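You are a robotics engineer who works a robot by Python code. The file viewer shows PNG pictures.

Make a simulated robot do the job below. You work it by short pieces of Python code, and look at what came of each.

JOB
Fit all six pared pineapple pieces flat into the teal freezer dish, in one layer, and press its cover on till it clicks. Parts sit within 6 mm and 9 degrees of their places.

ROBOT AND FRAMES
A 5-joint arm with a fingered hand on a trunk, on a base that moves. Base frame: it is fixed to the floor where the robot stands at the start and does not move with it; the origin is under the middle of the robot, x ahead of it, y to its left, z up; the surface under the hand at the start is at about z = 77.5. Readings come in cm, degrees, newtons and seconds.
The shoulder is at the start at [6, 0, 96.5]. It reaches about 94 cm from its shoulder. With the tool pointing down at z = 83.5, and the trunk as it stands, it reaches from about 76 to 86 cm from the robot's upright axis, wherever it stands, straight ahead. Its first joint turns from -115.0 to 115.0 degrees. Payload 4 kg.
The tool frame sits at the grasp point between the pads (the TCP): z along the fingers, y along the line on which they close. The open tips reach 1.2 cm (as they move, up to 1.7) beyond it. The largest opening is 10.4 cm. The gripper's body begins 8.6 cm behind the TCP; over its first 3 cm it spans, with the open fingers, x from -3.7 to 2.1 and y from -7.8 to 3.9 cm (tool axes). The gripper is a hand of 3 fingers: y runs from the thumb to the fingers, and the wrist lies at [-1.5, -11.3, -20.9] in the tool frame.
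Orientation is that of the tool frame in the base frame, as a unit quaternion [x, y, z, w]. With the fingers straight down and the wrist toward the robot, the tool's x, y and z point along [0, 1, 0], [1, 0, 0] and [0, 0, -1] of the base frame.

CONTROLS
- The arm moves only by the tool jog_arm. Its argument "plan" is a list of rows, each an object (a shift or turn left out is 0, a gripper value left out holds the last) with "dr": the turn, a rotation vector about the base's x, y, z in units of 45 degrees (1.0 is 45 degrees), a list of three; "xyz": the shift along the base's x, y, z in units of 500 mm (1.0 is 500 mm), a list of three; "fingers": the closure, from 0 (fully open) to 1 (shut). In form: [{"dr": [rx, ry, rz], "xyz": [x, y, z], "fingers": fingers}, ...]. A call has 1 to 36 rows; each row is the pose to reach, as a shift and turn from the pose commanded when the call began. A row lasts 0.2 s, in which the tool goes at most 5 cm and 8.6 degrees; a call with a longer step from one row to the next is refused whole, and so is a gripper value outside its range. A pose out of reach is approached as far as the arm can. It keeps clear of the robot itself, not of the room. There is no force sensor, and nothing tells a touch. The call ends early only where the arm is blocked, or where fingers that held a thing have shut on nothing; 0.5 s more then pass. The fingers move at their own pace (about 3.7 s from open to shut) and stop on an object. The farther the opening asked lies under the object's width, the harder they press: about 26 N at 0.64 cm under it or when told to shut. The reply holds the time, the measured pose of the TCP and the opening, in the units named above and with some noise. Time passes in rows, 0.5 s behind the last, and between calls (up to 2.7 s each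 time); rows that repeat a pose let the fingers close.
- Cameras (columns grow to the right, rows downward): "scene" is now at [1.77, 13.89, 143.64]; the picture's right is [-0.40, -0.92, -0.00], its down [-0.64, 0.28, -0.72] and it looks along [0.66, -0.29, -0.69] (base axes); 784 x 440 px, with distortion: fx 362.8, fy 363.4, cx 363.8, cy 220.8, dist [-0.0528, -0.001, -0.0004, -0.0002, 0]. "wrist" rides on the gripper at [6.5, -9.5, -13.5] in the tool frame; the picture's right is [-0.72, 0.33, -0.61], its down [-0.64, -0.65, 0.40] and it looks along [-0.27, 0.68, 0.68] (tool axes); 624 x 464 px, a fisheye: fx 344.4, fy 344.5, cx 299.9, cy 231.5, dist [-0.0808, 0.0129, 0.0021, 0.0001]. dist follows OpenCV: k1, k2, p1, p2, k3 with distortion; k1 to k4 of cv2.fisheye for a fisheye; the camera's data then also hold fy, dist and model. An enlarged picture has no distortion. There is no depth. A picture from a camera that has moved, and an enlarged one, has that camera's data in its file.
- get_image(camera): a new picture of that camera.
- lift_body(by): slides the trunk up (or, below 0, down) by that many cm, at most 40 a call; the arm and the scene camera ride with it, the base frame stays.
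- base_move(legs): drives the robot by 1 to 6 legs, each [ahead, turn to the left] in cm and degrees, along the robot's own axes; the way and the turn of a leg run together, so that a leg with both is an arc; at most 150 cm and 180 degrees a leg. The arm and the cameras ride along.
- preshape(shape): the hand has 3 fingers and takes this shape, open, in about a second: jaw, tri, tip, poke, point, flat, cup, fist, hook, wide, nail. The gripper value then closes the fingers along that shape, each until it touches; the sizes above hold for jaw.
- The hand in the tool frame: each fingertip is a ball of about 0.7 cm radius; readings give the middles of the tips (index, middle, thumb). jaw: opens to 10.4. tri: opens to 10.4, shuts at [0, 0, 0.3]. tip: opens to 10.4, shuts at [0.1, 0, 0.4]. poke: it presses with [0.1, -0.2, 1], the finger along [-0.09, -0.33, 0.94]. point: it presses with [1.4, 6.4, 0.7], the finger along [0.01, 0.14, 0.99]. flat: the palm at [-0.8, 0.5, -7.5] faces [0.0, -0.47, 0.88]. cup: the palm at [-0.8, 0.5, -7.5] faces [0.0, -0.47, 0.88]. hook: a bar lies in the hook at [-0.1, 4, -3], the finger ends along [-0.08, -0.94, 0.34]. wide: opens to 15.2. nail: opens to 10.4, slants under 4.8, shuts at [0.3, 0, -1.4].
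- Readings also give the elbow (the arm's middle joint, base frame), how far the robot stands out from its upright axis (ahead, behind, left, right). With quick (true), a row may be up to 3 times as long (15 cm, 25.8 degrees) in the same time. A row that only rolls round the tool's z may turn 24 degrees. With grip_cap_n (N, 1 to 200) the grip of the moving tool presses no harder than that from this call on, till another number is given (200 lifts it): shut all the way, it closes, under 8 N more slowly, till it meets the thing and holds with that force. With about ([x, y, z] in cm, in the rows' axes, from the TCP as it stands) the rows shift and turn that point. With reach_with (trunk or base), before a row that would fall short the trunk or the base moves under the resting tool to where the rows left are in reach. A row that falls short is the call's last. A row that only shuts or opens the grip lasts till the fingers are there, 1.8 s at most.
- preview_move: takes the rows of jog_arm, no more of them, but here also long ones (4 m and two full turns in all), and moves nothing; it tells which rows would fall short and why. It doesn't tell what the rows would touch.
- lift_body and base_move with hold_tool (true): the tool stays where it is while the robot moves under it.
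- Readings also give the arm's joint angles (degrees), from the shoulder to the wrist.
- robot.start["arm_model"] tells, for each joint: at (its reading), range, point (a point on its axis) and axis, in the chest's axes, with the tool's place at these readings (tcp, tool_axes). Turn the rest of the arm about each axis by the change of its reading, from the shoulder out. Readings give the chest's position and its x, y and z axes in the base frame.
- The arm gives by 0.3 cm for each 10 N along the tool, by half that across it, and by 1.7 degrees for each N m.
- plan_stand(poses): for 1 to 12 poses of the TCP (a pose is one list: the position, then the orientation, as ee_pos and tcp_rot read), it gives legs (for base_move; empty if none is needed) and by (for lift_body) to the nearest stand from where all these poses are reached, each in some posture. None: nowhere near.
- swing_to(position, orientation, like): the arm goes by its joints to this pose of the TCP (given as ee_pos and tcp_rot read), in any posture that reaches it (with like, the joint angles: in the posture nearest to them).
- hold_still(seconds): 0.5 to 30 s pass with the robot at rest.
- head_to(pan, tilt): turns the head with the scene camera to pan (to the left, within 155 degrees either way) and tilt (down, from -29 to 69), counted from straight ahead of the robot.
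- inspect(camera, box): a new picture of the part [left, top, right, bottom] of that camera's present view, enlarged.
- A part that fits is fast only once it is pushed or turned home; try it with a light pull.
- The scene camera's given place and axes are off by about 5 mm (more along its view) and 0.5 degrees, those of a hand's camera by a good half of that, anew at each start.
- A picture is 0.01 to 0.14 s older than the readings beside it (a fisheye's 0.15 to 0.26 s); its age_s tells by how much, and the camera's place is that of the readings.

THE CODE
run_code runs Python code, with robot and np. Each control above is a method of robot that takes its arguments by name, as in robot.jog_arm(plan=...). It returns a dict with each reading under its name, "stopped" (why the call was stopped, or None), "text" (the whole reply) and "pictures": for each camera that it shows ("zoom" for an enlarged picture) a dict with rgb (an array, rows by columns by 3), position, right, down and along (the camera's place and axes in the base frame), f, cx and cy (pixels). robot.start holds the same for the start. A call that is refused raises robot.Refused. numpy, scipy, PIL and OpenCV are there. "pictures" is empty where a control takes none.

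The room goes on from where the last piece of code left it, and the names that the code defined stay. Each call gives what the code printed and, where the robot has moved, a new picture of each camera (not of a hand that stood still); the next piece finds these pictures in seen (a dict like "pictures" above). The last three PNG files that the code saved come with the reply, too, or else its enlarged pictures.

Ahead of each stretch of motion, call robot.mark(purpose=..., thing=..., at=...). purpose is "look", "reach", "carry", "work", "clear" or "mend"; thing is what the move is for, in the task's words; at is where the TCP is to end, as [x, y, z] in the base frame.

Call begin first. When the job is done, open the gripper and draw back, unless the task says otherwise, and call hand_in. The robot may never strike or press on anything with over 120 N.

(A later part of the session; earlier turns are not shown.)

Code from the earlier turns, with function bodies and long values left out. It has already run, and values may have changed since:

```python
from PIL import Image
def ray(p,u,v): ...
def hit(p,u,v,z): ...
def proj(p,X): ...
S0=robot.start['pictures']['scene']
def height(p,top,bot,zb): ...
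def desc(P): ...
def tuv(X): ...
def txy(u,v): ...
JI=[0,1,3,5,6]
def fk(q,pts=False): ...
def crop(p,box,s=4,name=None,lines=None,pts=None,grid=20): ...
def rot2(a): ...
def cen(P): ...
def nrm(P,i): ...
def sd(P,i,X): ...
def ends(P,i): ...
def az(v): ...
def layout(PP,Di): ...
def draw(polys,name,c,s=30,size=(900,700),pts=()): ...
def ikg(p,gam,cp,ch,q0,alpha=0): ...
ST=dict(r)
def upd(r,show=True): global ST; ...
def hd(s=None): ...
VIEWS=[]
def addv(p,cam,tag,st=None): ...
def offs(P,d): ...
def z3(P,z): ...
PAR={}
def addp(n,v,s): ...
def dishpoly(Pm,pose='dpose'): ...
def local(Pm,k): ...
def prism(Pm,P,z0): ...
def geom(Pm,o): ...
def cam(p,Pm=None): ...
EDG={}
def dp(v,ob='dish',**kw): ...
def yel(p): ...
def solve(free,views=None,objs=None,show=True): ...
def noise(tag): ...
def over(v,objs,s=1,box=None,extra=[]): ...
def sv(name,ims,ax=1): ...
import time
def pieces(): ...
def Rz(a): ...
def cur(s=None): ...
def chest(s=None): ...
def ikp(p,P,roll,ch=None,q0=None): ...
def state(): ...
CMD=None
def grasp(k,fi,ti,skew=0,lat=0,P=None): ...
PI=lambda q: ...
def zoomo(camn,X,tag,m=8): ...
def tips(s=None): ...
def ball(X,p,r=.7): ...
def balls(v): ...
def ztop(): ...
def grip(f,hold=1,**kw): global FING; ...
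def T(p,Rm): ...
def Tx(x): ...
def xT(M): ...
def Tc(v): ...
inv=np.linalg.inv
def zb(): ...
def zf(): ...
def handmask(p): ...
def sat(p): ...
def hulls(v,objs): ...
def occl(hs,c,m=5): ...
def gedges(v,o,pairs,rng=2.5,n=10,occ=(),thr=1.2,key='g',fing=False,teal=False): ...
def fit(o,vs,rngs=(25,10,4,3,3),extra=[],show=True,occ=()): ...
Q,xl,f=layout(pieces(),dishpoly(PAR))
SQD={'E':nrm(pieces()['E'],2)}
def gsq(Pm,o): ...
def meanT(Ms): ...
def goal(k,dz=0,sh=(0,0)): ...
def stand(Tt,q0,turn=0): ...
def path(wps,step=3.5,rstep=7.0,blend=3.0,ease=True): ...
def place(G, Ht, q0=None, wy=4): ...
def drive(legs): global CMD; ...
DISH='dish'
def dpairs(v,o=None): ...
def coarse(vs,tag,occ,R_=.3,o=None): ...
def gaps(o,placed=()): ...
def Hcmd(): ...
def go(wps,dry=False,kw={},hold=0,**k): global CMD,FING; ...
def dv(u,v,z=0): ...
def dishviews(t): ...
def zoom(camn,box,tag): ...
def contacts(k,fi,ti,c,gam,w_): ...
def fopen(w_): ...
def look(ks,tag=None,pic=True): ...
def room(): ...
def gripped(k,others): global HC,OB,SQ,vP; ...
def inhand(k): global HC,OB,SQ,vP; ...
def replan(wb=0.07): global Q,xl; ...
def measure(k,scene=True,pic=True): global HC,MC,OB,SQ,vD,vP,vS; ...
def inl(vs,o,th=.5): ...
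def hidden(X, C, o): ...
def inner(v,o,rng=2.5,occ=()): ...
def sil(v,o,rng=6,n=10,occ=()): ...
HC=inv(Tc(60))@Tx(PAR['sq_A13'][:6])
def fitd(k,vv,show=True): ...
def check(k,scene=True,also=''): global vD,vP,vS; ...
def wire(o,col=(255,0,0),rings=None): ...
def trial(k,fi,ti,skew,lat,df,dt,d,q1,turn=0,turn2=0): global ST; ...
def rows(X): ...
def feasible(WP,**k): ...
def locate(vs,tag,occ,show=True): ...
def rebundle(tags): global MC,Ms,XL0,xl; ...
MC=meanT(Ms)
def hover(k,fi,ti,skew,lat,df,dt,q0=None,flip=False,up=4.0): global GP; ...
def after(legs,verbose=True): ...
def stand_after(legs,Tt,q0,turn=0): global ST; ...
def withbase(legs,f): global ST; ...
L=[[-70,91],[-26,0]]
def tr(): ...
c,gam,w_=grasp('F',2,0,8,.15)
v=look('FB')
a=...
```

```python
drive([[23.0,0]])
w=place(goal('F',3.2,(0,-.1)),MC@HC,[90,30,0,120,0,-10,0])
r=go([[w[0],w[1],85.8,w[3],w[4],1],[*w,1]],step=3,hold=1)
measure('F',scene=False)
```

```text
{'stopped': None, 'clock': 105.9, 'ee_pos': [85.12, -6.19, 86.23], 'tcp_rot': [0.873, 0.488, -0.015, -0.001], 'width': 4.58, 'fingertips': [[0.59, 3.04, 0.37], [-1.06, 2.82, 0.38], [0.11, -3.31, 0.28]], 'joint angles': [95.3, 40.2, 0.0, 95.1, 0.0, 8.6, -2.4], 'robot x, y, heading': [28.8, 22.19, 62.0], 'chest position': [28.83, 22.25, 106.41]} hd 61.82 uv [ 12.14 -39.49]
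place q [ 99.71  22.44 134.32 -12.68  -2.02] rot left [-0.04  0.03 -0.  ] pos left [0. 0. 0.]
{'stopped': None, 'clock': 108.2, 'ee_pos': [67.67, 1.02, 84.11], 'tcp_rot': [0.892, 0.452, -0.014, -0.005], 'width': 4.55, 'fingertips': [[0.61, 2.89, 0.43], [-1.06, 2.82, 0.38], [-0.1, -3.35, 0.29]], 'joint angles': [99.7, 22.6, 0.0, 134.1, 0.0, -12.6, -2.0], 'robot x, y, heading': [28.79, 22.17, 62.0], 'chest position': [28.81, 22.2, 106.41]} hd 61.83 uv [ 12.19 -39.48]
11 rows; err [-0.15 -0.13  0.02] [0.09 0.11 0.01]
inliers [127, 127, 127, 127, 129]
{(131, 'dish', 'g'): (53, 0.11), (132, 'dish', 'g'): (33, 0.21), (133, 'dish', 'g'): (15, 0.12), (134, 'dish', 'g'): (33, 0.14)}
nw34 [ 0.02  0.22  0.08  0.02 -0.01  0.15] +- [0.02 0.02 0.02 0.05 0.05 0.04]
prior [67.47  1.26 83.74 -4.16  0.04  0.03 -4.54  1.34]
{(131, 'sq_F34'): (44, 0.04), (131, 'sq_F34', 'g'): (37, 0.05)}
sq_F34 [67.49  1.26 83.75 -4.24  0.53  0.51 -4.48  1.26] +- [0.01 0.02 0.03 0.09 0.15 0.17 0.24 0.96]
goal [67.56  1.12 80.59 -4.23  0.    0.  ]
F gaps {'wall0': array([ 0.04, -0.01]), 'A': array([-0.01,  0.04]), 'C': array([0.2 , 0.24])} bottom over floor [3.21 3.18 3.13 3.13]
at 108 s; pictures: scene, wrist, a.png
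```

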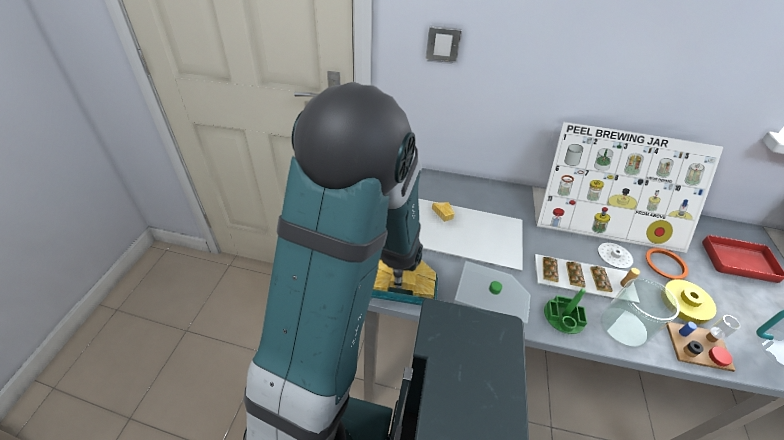

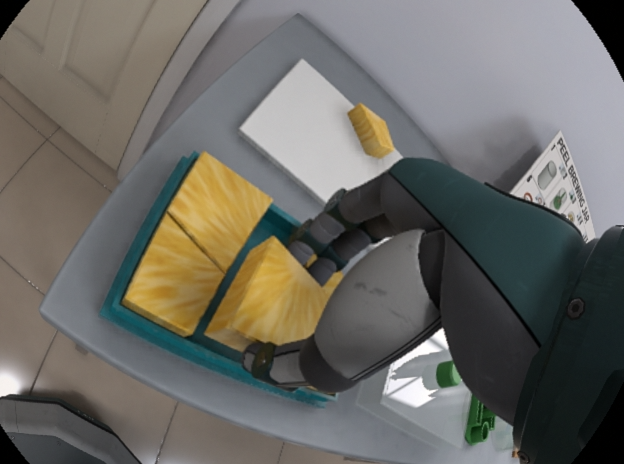

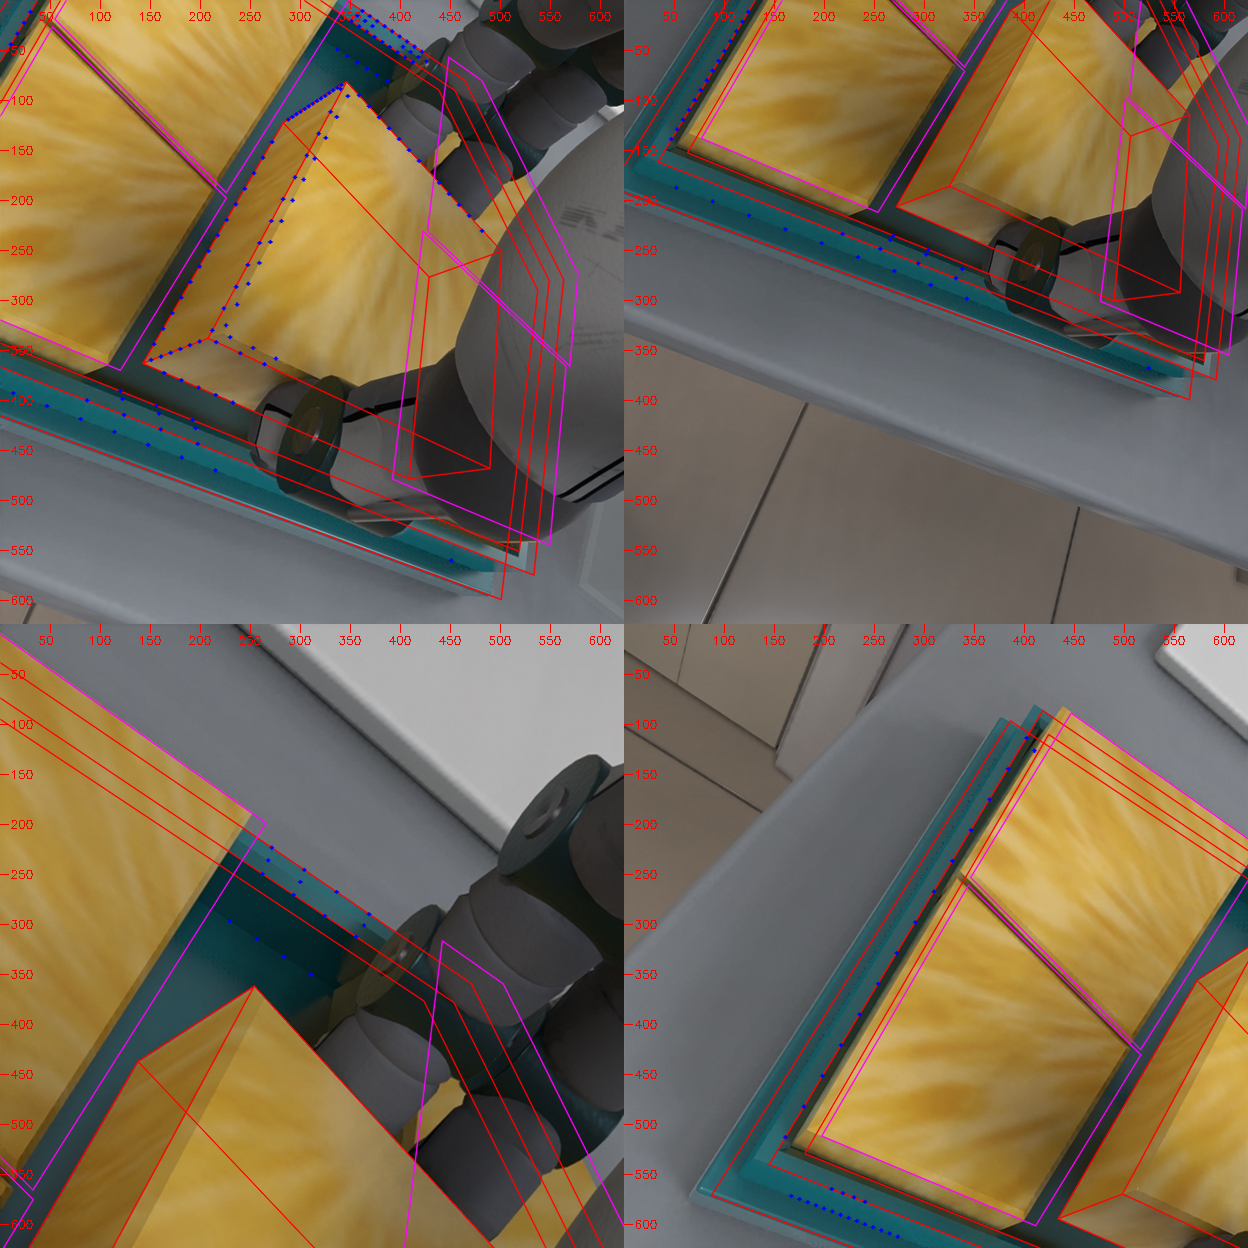

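```python
def prune(v,o,occ):
    hs=hulls(v,occ);mask=handmask(VIEWS[v]);wr=VIEWS[v]['cam']=='wrist'
    for kk in [(v,o),(v,o,'g')]:
        if kk in EDG:
            e=np.array([x for x in EDG[kk] if not occl(hs,x[2:4],10) and not(wr and mask(x[2:4],True))])
            if len(e): EDG[kk]=e
            else: EDG.pop(kk)
def locate(vs,tag,occ,show=True,use=None):
    wr=VIEWS[vs[0]]['cam']=='wrist';n='n'+tag;R_=[];held=[o for o in occ if len(o)>2];ps=[m+'d' for m in (FIXED if use is None else use)]
    def run(rngs):
        for rng in rngs:
            for v in vs:
                gedges(v,DISH,dpairs(v),rng if wr else 1.5,n=14,occ=occ,thr=1.0,fing=True)
                for o in ps:
                    if ((geom(PAR,o)-VIEWS[v]['position'])@VIEWS[v]['along']).min()<2: continue
                    sil(v,o,rng+1);EDG.pop((v,o,'g'),None)
                    if rng<3: inner(v,o,2.5 if wr else 1.5)
                    prune(v,o,held)
            if any(k[0] in vs and k[1]==DISH for k in EDG): solve([n],views=vs,objs=[DISH]+ps,show=False)
    def co(s,r_): PAR[n][:]=np.r_[s,0,0,0];return s+coarse(vs,tag,occ,r_)
    z=np.zeros(3);st=[z,co(z,.16),co(z,.3)]
    if wr:
        PAR[n][:]=0;m=(T(*cur(VIEWS[vs[0]]['st']))@MC)[:3,3]-Tc(vs[0])[:3,3];st+=[co(m,.16)]
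    for s in st:
        PAR[n][:]=np.r_[s,0,0,0];run((4,3,2));R_.append((sum(inl(vs,o,.7) for o in[DISH]+ps),PAR[n].copy()))
    PAR[n][:]=max(R_,key=lambda a:a[0])[1];run((2,2));print('inliers',[a[0] for a in R_],n,PAR[n])
FIXED='EACD';HC=inv(Tc(130))@Tx(PAR['sq_F33'][:6]);SQ=PAR['sq_F33'][6:].copy();t0=time.time()
measure('F');print(time.time()-t0)
```

```text
inliers [391, 391, 215, 391] nw35 [-0.07  0.01  0.06 -0.05  0.05  0.18]
prior [67.38  1.03 83.74 -4.13 -0.03  0.09 -4.54  1.34]
{(135, 'sq_F35'): (43, 0.04), (135, 'sq_F35', 'g'): (35, 0.05)}
sq_F35 [67.39  1.02 83.75 -4.21  0.46  0.56 -4.48  1.24] +- [0.01 0.02 0.03 0.1  0.16 0.18 0.24 0.96]
inliers [147, 147, 48] ns35 [-0.02 -0.    0.02 -0.03  0.    0.04]
{(135, 'sq_F35'): (43, 0.08), (135, 'sq_F35', 'g'): (35, 0.05), (139, 'sq_F35'): (12, 0.51)}
sq_F35 [67.4   1.01 83.72 -4.24  0.49  0.53 -4.24  0.98] +- [0.01 0.01 0.02 0.09 0.15 0.18 0.21 0.95]
goal [67.56  1.12 80.59 -4.23  0.    0.  ]
F gaps {'wall0': array([0.05, 0.01]), 'A': array([0.25, 0.3 ]), 'C': array([-0.06, -0.03])} bottom over floor [3.17 3.15 3.1  3.1 ]
17.72472381591797
at 108 s; pictures: a.png, b.png
```

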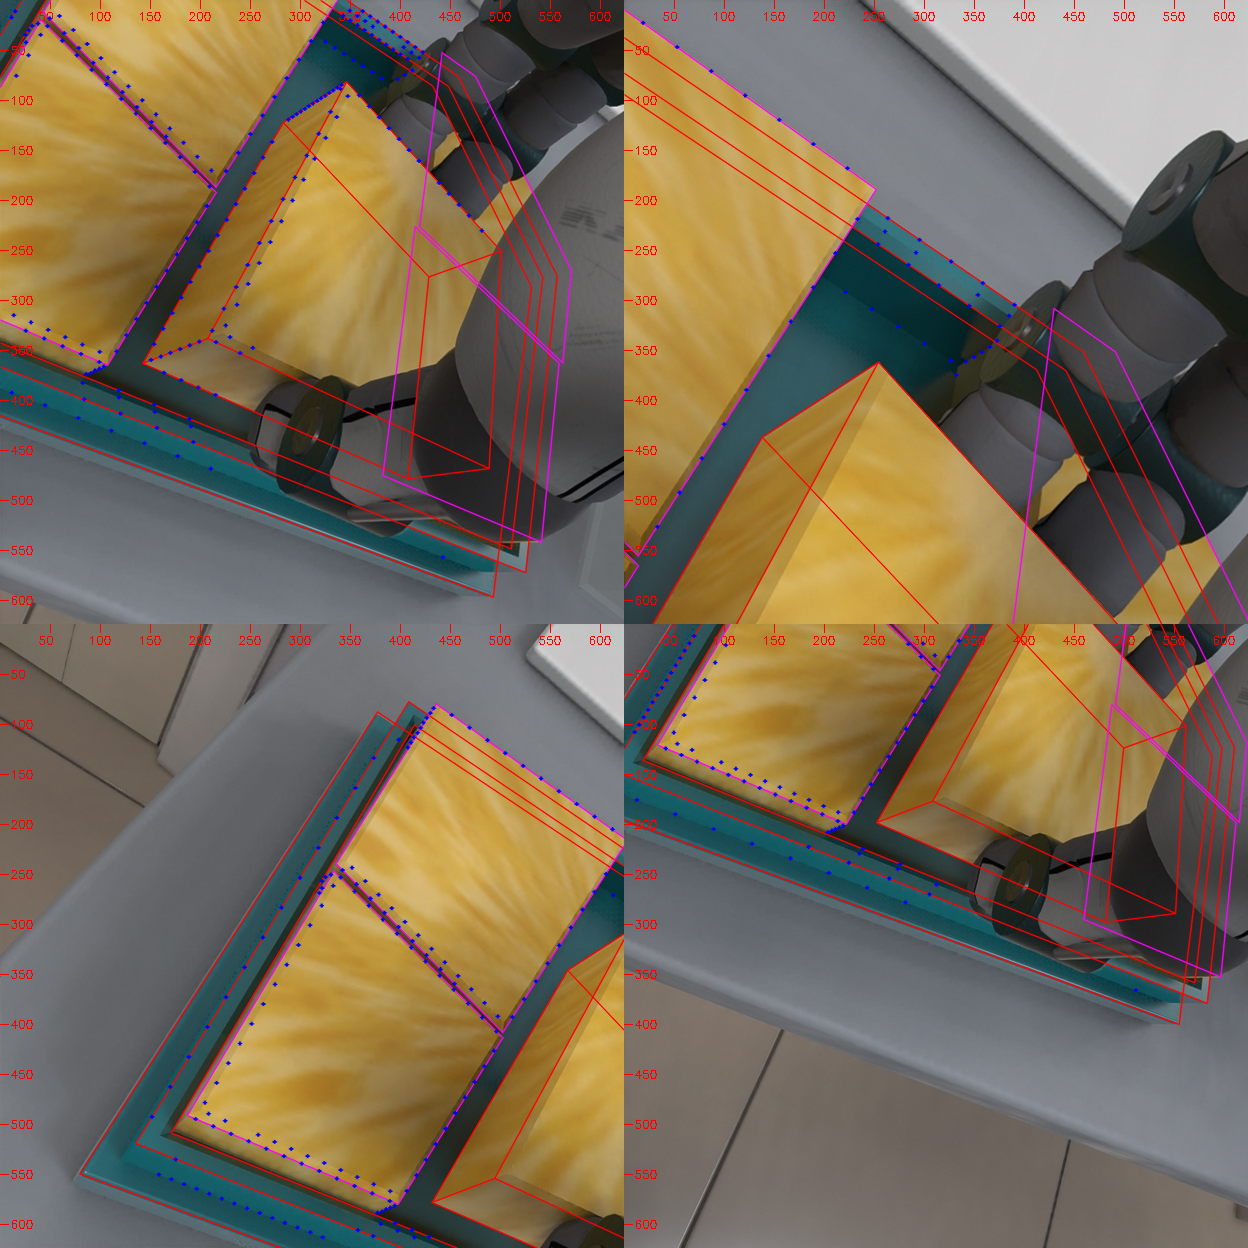

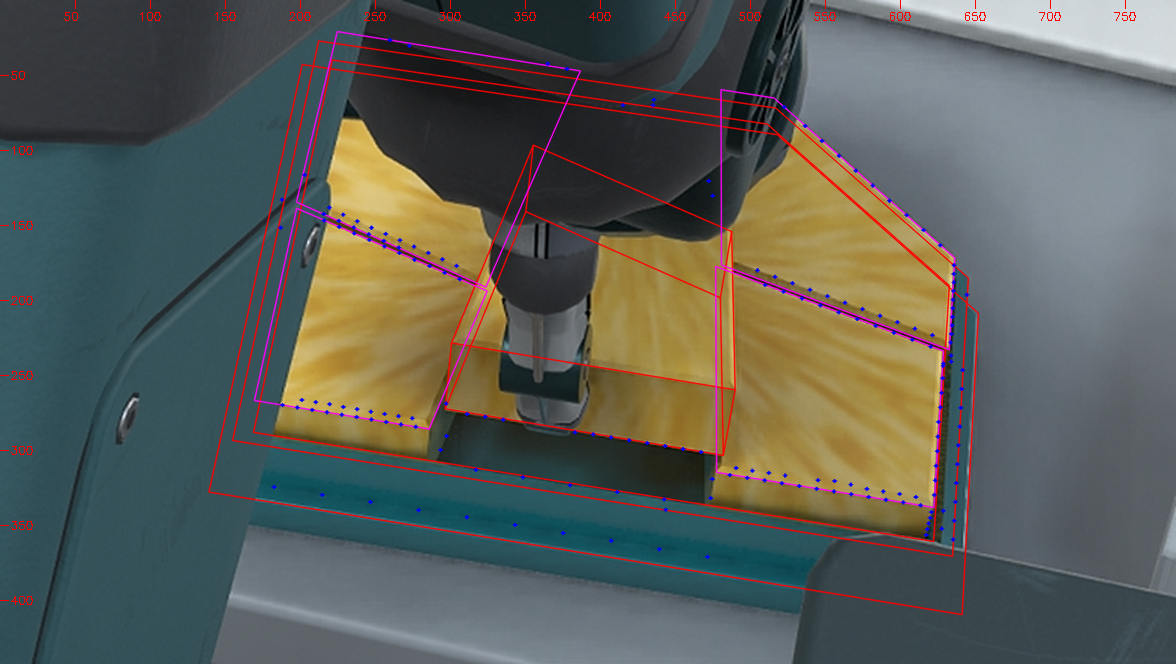

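```python
H=Hcmd();w1=place(goal('F',2.85,(0,-.12)),H);w2=place(goal('F',2.2,(0,-.08)),H);w=place(goal('F',1.6,(0,.03)),H)
r=go([[*w1,1],[*w2,1],[*w,1]],step=.45,blend=.2,hold=1)
measure('F')
```

```text
place q [ 99.48  22.84 134.93 -14.4   -1.74] rot left [ 0.18 -0.14  0.01] pos left [-0. -0. -0.]
place q [ 99.47  24.02 134.78 -15.44  -1.73] rot left [ 0.18 -0.14  0.01] pos left [-0. -0. -0.]
place q [ 99.44  25.18 134.5  -16.32  -1.7 ] rot left [ 0.2  -0.15  0.01] pos left [-0. -0. -0.]
{'stopped': None, 'clock': 109.9, 'ee_pos': [67.9, 1.24, 82.56], 'tcp_rot': [0.892, 0.453, -0.009, 0.001], 'width': 4.56, 'fingertips': [[0.5, 2.89, 0.43], [-1.06, 2.82, 0.38], [0.05, -3.33, 0.32]], 'joint angles': [99.5, 25.2, 0.0, 134.4, 0.0, -16.2, -1.7], 'robot x, y, heading': [28.79, 22.17, 62.0], 'chest position': [28.8, 22.21, 106.41]} hd 61.83 uv [ 12.19 -39.49]
8 rows; err [-0.11 -0.01 -0.01] [ 0.03 -0.02  0.1 ]
inliers [292, 293, 195, 195] nw36 [-0.06  0.05 -0.04  0.02  0.05  0.01]
prior [67.59  1.14 82.18 -4.4   0.23 -0.19 -4.24  0.98]
{(140, 'sq_F36'): (26, 0.05), (140, 'sq_F36', 'g'): (31, 0.08)}
sq_F36 [67.57  1.12 82.19 -4.69  0.13 -0.15 -4.24  1.01] +- [0.01 0.02 0.03 0.11 0.23 0.24 0.25 0.99]
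inliers [130, 85, 62] ns36 [-0.01 -0.01  0.03 -0.03  0.02  0.05]
{(140, 'sq_F36'): (26, 0.05), (140, 'sq_F36', 'g'): (31, 0.07), (144, 'sq_F36'): (8, 0.08)}
sq_F36 [67.57  1.11 82.19 -4.69  0.12 -0.15 -4.21  0.99] +- [0.01 0.02 0.02 0.1  0.22 0.24 0.22 0.99]
goal [67.56  1.12 80.59 -4.23  0.    0.  ]
F gaps {'wall0': array([0.22, 0.12]), 'A': array([0.08, 0.09]), 'C': array([0.11, 0.11])} bottom over floor [1.6  1.58 1.59 1.61]
at 110 s; pictures: scene, wrist, a.png, b.png
```

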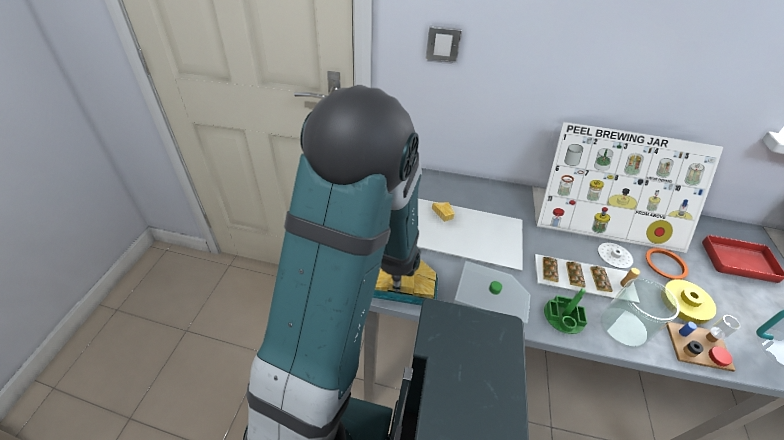

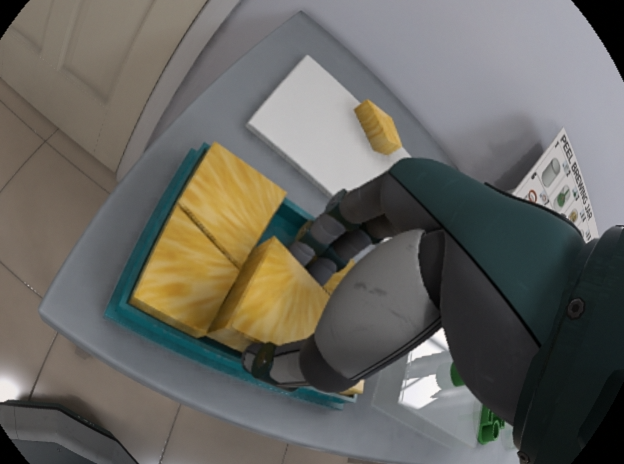

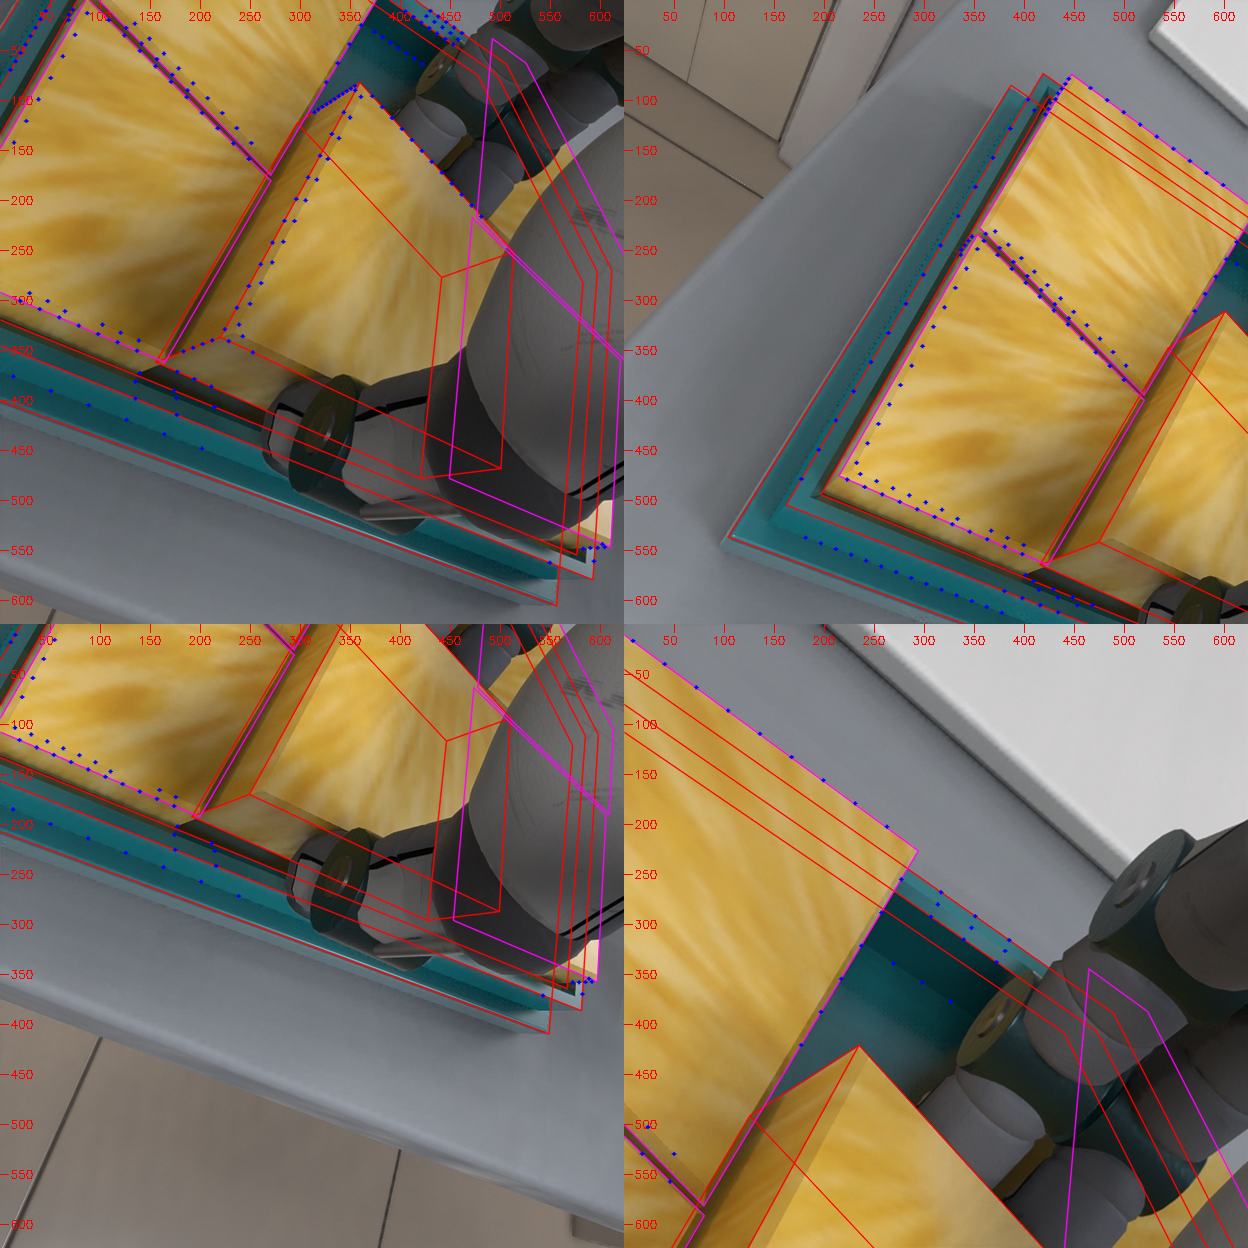

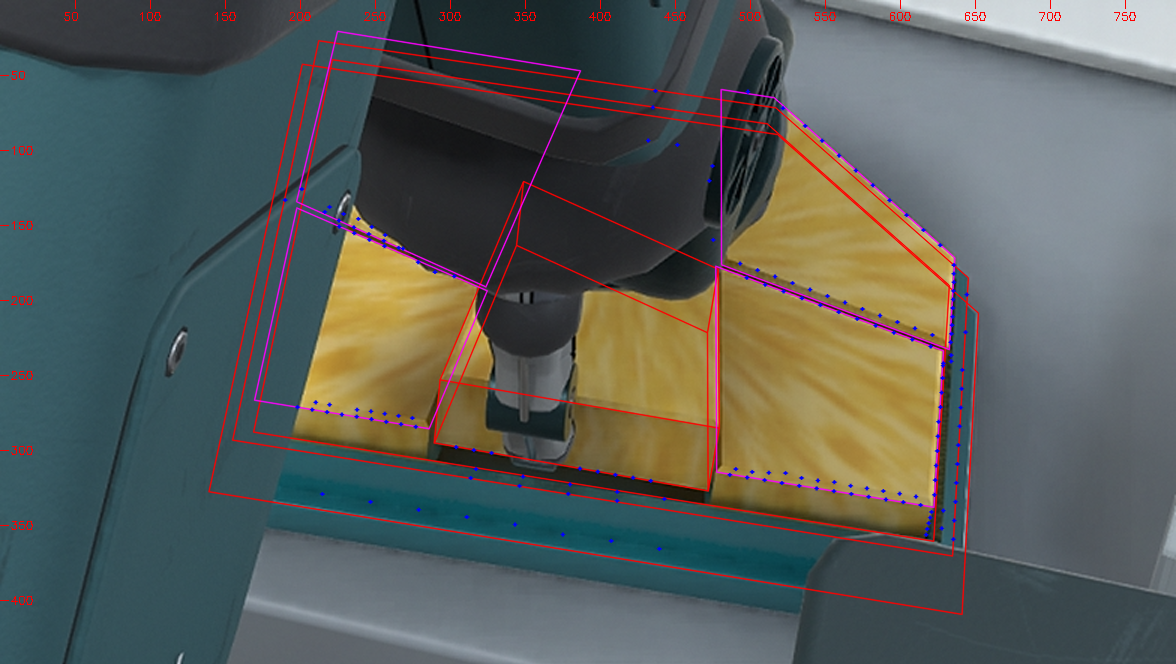

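```python
H=Hcmd();w1=place(goal('F',1.2,(0,.03)),H);w=place(goal('F',0.55,(0,0)),H)
r=go([[*w1,1],[*w,1]],step=.5,blend=.2,ease=False)
robot.mark(purpose='clear',thing='pineapple piece',at=[*w[:2].round(1),87.0])
r=grip(0.43,hold=0)
w1=w.copy();w1[2]+=2;w[2]+=5.8;r=go([[*w1,0.43],[*w,0.3]],step=2,hold=1)
check('F',scene=True);FIXED='EACDF';replan()
```

```text
place q [ 99.39  25.9  134.33 -16.83  -2.2 ] rot left [-0.09  0.07 -0.  ] pos left [0. 0. 0.]
place q [ 99.4   27.04 134.26 -17.89  -2.21] rot left [-0.09  0.07 -0.  ] pos left [0. 0. 0.]
{'stopped': None, 'clock': 110.8, 'ee_pos': [68.01, 1.22, 81.47], 'tcp_rot': [0.89, 0.455, -0.013, 0.001], 'width': 4.56, 'fingertips': [[0.5, 2.89, 0.43], [-1.06, 2.82, 0.38], [0.05, -3.33, 0.32]], 'joint angles': [99.5, 27.1, 0.0, 134.1, 0.0, -17.7, -2.1], 'robot x, y, heading': [28.79, 22.17, 62.0], 'chest position': [28.8, 22.2, 106.41]} hd 61.83 uv [ 12.2  -39.49]
3 rows; err [ 0.01 -0.04 -0.05] [ 0.03  0.16 -0.05]
{'stopped': None, 'clock': 111.8, 'ee_pos': [68.02, 1.21, 81.46], 'tcp_rot': [0.89, 0.455, -0.012, 0.002], 'width': 5.87, 'fingertips': [[0.49, 3.57, 0.36], [-1.11, 3.73, 0.43], [-0.06, -3.93, 0.35]], 'joint angles': [99.5, 27.1, 0.0, 134.1, 0.0, -17.8, -2.1], 'robot x, y, heading': [28.79, 22.17, 62.0], 'chest position': [28.8, 22.21, 106.41]} hd 61.83 uv [ 12.19 -39.49]
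{'stopped': None, 'clock': 113.3, 'ee_pos': [67.98, 1.19, 87.38], 'tcp_rot': [0.89, 0.455, -0.011, 0.002], 'width': 7.23, 'fingertips': [[0.59, 4.27, 0.34], [-1.06, 4.31, 0.36], [0.02, -4.39, 0.28]], 'joint angles': [99.4, 17.1, 0.0, 134.4, 0.0, -8.0, -2.1], 'robot x, y, heading': [28.79, 22.17, 62.0], 'chest position': [28.79, 22.21, 106.41]} hd 61.83 uv [ 12.19 -39.5 ]
7 rows; err [-0.02 -0.07  0.06] [ 0.04 -0.09 -0.05]
inliers [460, 460, 180, 180] nw37 [-0.03  0.    0.08 -0.06  0.05 -0.01]
inliers [237, 236, 116] ns37 [ 0.02 -0.06 -0.07 -0.03 -0.    0.07]
F [30, 90, 31, 90, 30, 63, 90] [67.63  1.2  -4.11] off nominal [0.07 0.16 0.08]
F gaps {'wall0': array([0.07, 0.08]), 'A': array([-0.05,  0.02]), 'C': array([0.2, 0.2])} bottom over floor [0. 0. 0. 0.]
gaps [0.17 0.16 0.13 0.15 0.12 0.14 0.12 0.21] shift [[0.0, 0.0, 0.0], [-0.03, -0.02, -0.21], [0.0, 0.0, 0.0], [0.01, -0.03, 0.09], [0.0, 0.0, 0.0], [0.01, 0.08, -0.04]]
at 113 s; pictures: scene, wrist, a.png, b.png
```

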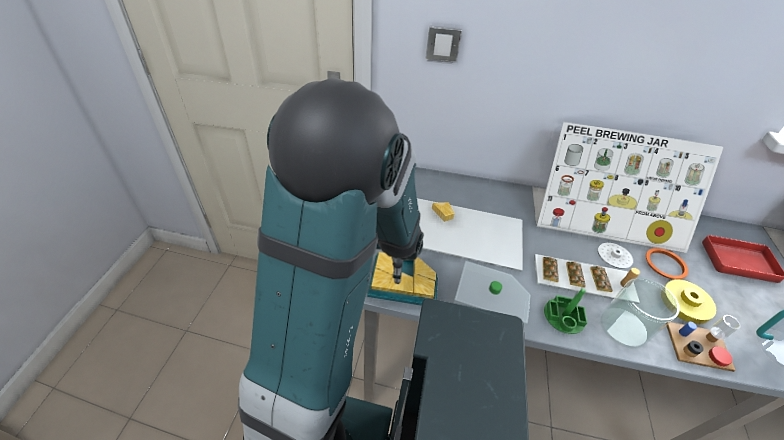

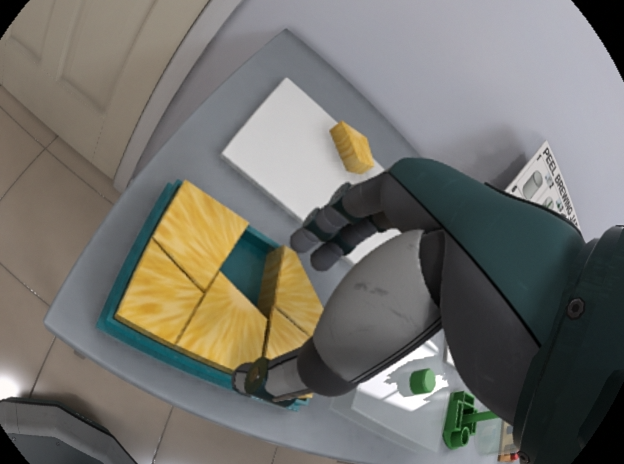

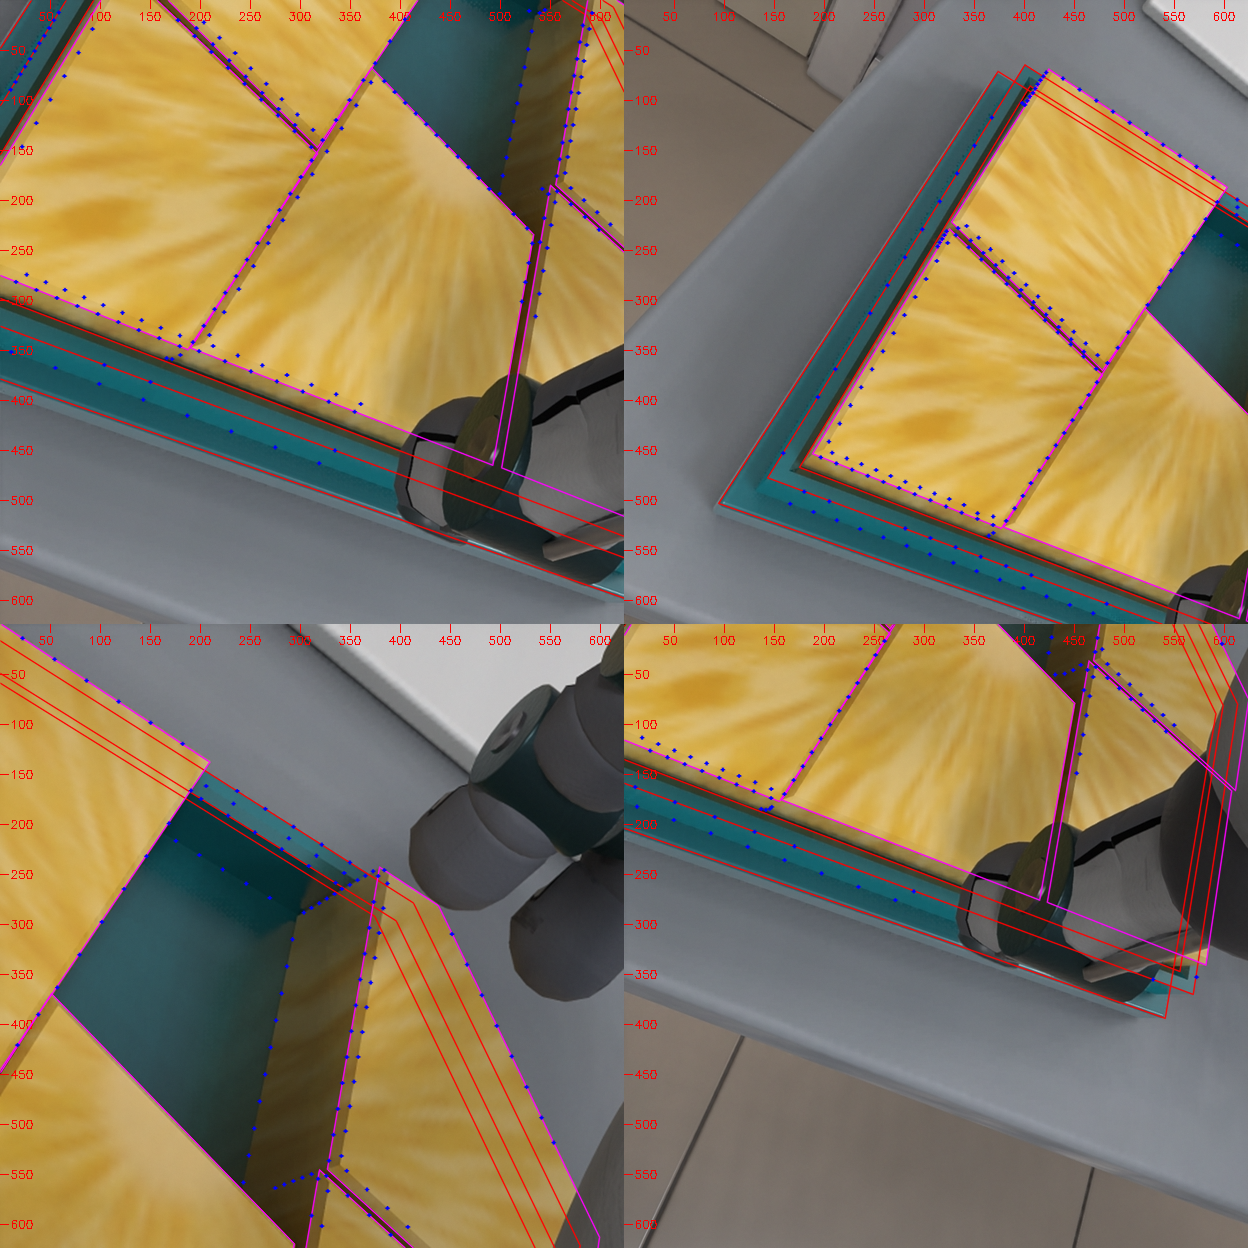

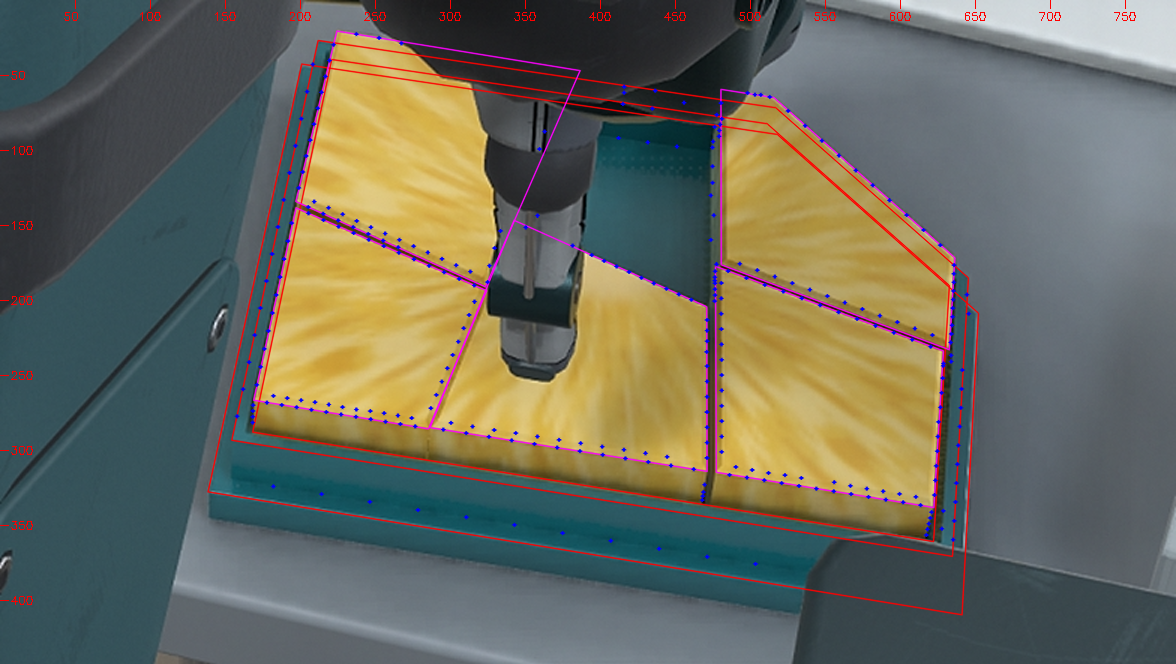

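```python
def tri(obs):
    Am=np.zeros((3,3));b=np.zeros(3)
    for q,u,v_ in obs:
        d=ray(q,u,v_);d/=np.linalg.norm(d);M=np.eye(3)-np.outer(d,d);Am+=M;b+=M@q['position']
    return np.linalg.solve(Am,b)
q0=cam(dict(S0,cam='scene',tag='s0'))
print('green',tuv(hit(q0,457,232,77.6)),'jar',tuv(hit(q0,511,233,77.6)),'card',tuv(hit(q0,432,160,77.6)))
contacts('B',2,0,*grasp('B',2,0,9,-.3))
for d in(-33,-36):
    for t2 in(0,-6): trial('B',2,0,9,-.3,.3,.6,d,[90,50,0,86,0,80,175],0,t2)
```

```text
green [52.    5.21] jar [65.67  5.76] card [47.9  36.24]
contact room [[2.46, 2.34], [0.78, 4.02], [1.17, 1.91]]
B d -33 [ 45.19 -39.69] pick [ 76.12  63.64  61.27  13.51 -14.89] 0.0 tilt x -9.8 place (array([108.81,  68.49,  50.96, 102.14, 165.11,  44.31]), array([  0.88, -39.44]), np.float64(3.623767952376511e-12))
B d -33 [ 45.19 -39.69] pick [ 76.12  63.64  61.27  13.51 -14.89] 0.0 tilt x -9.8 place (array([102.81,  62.01,  64.02,  95.56, 165.11,  43.43]), array([  1.85, -37.17]), np.float64(4.173181800126713e-09))
B d -36 [ 48.19 -39.7 ] pick [ 74.07  65.37  57.66  15.71 -12.31] 0.0 tilt x -8.1 place (array([106.76,  66.86,  54.14, 100.27, 167.69,  45.52]), array([  2.68, -39.45]), np.float64(2.7056142870081277e-14))
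B d -36 [ 48.19 -39.7 ] pick [ 74.07  65.37  57.66  15.71 -12.31] 0.0 tilt x -8.1 place (array([100.76,  60.69,  66.61,  93.97, 167.69,  44.74]), array([  3.55, -37.12]), np.float64(2.5354141008904207e-10))
at 113 s; pictures: none, as the robot has not moved
```

```python
def gplan(k,fi,ti,skew,lat,df,dt):
    global GP
    c,gam,w_=grasp(k,fi,ti,skew,lat);al=np.degrees(np.arctan((dt-df+.1)/(w_+1)))
    tgt=np.r_[c,ztop()-(df+dt)/2+.35];q,Rt,e=ikg(tgt,gam,*chest(),[90,55,0,70,0,15,0],alpha=al);print('grasp',tgt,q[JI],e,'w',w_)
    GP=dict(k=k,w=np.r_[tgt,PI(q),q[6]],f=fopen(w_),gam=gam);SQD[k]=rot2(gam)@[1,0]
GB=('B',2,0,9,-.25,.3,.55);withbase([[-36,0]],lambda:gplan(*GB))
a=GP['w'].copy();robot.mark(purpose='reach',thing='pineapple piece',at=a[:3].round(1).tolist())
a[:2]+=rot2(hd())@[36,0];a[2]+=5
r=go([[*a,GP['f']]],step=4,ease=False)
drive([[-36,0]]);gplan(*GB)
v=look('B');print('tool by camera - reading',(Tc(v)@inv(MC))[:3,3]-cur()[0]);room()
```

```text
ends [ 48.19 -39.7 ] psi 89.7 nearest to table 38.3
grasp [ 89.89 -19.77  80.82] [ 74.04  65.57  57.04  16.6  -12.27] 4.973799150320701e-14 w 5.437969285913139
{'stopped': None, 'clock': 116.0, 'ee_pos': [106.67, 11.9, 85.96], 'tcp_rot': [0.721, 0.689, -0.033, 0.066], 'width': 7.16, 'fingertips': [[0.59, 4.27, 0.34], [-1.06, 4.31, 0.36], [0.02, -4.39, 0.28]], 'joint angles': [74.1, 60.6, 0.0, 57.9, 0.0, 20.8, -12.3], 'robot x, y, heading': [28.79, 22.17, 62.0], 'chest position': [28.79, 22.21, 106.42]} hd 61.83 uv [ 12.19 -39.5 ]
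11 rows; err [-0.22 -0.07  0.14] [0.03 0.26 0.02]
{'stopped': None, 'clock': 118.5, 'ee_pos': [89.98, -19.14, 85.9], 'tcp_rot': [0.719, 0.691, -0.032, 0.069], 'width': 7.16, 'fingertips': [[0.59, 4.27, 0.34], [-1.06, 4.31, 0.36], [0.02, -4.39, 0.28]], 'joint angles': [74.1, 60.4, 0.0, 58.2, 0.0, 20.5, -12.3], 'robot x, y, heading': [11.69, -9.75, 62.3], 'chest position': [11.98, -9.48, 106.4]} hd 62.26 uv [ 48.07 -39.56]
grasp [ 89.89 -19.77  80.82] [ 74.54  65.28  57.6   16.32 -12.35] 6.2450045135165055e-15 w 5.437969285913139
{(150, 'B'): (45, 0.22), (150, 'B', 'g'): (36, 0.11)}
nw38 [-0.04  0.27 -0.08  0.05  0.02  0.04] +- [0.02 0.02 0.02 0.05 0.05 0.05]
mount [  6.42  -9.11 -13.28 153.24 -43.27 -21.44] mean [  6.44  -9.11 -13.35 153.28 -43.23 -21.78]
tool by camera - reading [ 0.01  0.05 -0.12]
room {'B': array([0.73, 1.02, 0.94])} depth [0.26 0.05 0.59]
at 118 s; pictures: scene, wrist, a.png
```

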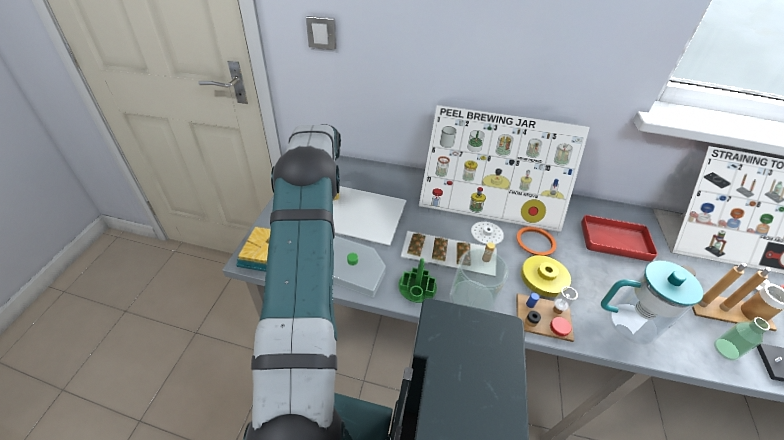

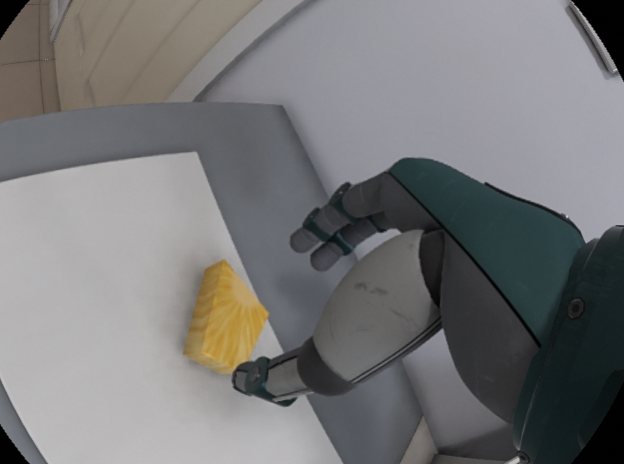

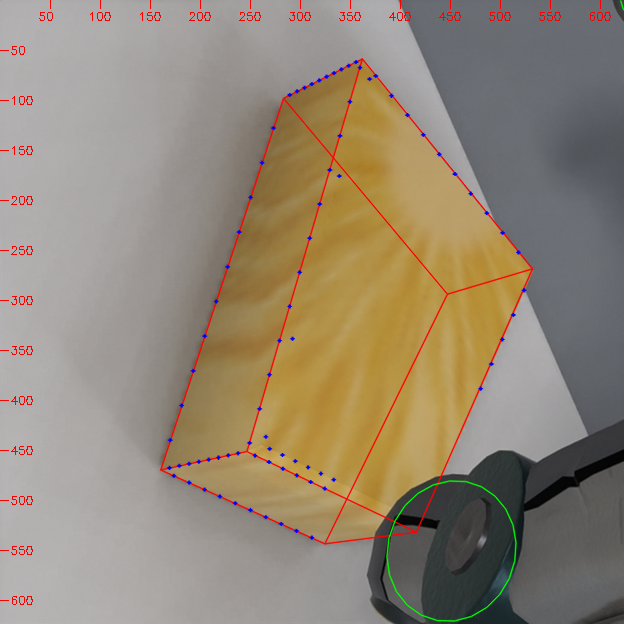

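```python
a=GP['w'].copy();a[:2]+=.13*SQD['B'];GP['a']=a;a1=a.copy();a1[2]+=2.2
r=go([[*a1,GP['f']],[*a,GP['f']]],step=1.5,blend=1.5,ease=False);r=grip(1.0,grip_cap_n=8)
gripped('B','')
```

```text
{'stopped': None, 'clock': 119.8, 'ee_pos': [90.07, -19.81, 80.85], 'tcp_rot': [0.722, 0.688, -0.032, 0.067], 'width': 7.16, 'fingertips': [[0.59, 4.27, 0.34], [-1.06, 4.31, 0.36], [0.02, -4.39, 0.28]], 'joint angles': [74.6, 65.8, 0.0, 56.4, 0.0, 17.1, -12.3], 'robot x, y, heading': [11.7, -9.73, 62.3], 'chest position': [11.74, -9.42, 106.34]} hd 62.25 uv [ 48.12 -39.8 ]
5 rows; err [ 0.05 -0.03  0.03] [ 0.09  0.09 -0.14]
{'stopped': None, 'clock': 121.3, 'ee_pos': [90.07, -19.81, 80.8], 'tcp_rot': [0.722, 0.688, -0.032, 0.067], 'width': 4.79, 'fingertips': [[0.58, 3.14, 0.44], [-1.13, 2.9, 0.48], [0.08, -3.3, 0.27]], 'joint angles': [74.6, 65.8, 0.0, 56.3, 0.0, 17.1, -12.3], 'robot x, y, heading': [11.7, -9.73, 62.3], 'chest position': [11.74, -9.42, 106.34]} hd 62.25 uv [ 48.12 -39.8 ]
{(151, 'sq_B39'): (51, 0.06), (151, 'sq_B39', 'g'): (28, 0.07)}
sq_B39 [ 90.23 -19.48  80.38  -0.73  -0.22  -0.14  -3.15   0.39] +- [0.02 0.01 0.02 0.17 0.12 0.24 0.32 2.91]
was at [ 90.18 -19.53]
in tool [   0.44    0.07    0.48   91.69   -2.98 -172.35] tip depth [0.42 0.25 0.52]
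at 121 s; pictures: scene, wrist, a.png
```

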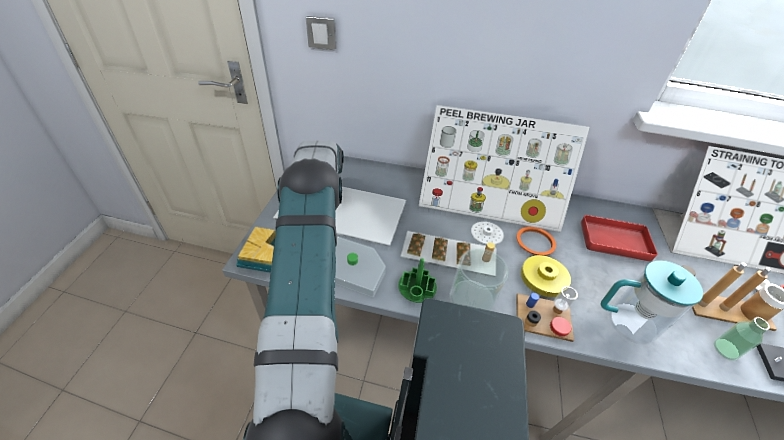

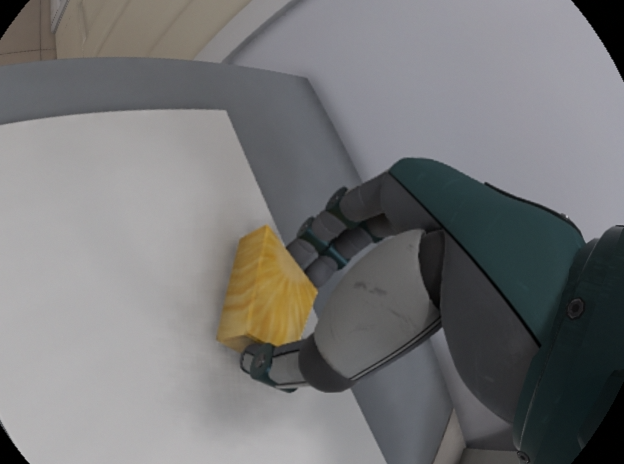

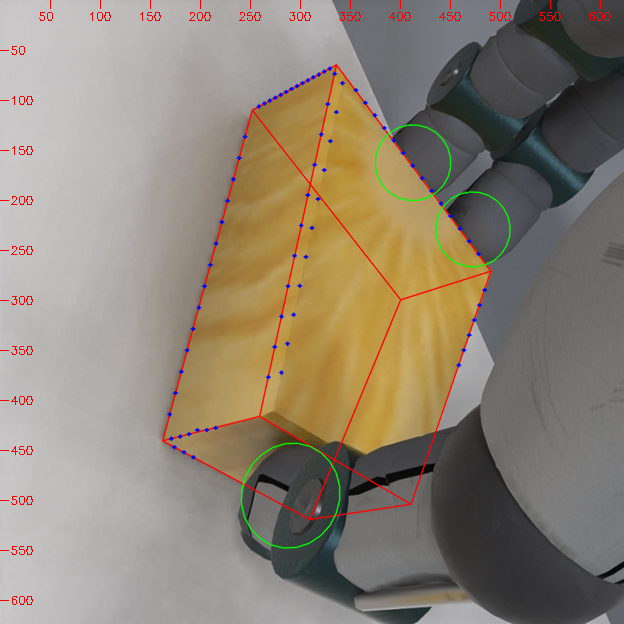

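```python
robot.mark(purpose='carry',thing='pineapple piece',at=[*cen(Q['B']).round(1),82.3])
a=GP['a'].copy();a[2]+=5.5;r=go([[*a,1]],step=1.5);inhand('B')
for tn in(0,-2): print(stand(goal('B')@inv(MC@HC),[100,60,0,60,0,95,168],tn))
```

```text
{'stopped': None, 'clock': 123.0, 'ee_pos': [89.95, -19.77, 86.28], 'tcp_rot': [0.722, 0.688, -0.032, 0.067], 'width': 4.68, 'fingertips': [[0.58, 3.14, 0.44], [-1.17, 2.81, 0.42], [0.08, -3.3, 0.27]], 'joint angles': [74.6, 60.6, 0.0, 57.3, 0.0, 21.4, -12.4], 'robot x, y, heading': [11.7, -9.73, 62.3], 'chest position': [11.75, -9.42, 106.34]} hd 62.25 uv [ 48.12 -39.79]
7 rows; err [-0.07  0.01 -0.04] [ 0.09  0.09 -0.14]
prior [ 90.21 -19.47  85.7   -0.78  -0.32  -0.09  -3.15   0.39]
{(152, 'sq_B40'): (51, 0.13), (152, 'sq_B40', 'g'): (26, 0.17)}
sq_B40 [ 90.2  -19.49  85.69  -0.47  -0.85  -0.01  -3.56   0.28] +- [0.01 0.01 0.02 0.18 0.14 0.34 0.24 0.97]
(array([105.72,  65.92,  55.61,  99.06, 169.02,  44.31]), array([  3.81, -39.87]), np.float64(1.7053025658242404e-13))
(array([103.72,  63.78,  59.92,  96.89, 169.02,  44.05]), array([  4.08, -39.1 ]), np.float64(1.4210854715202004e-14))
at 123 s; pictures: scene, wrist, a.png
```

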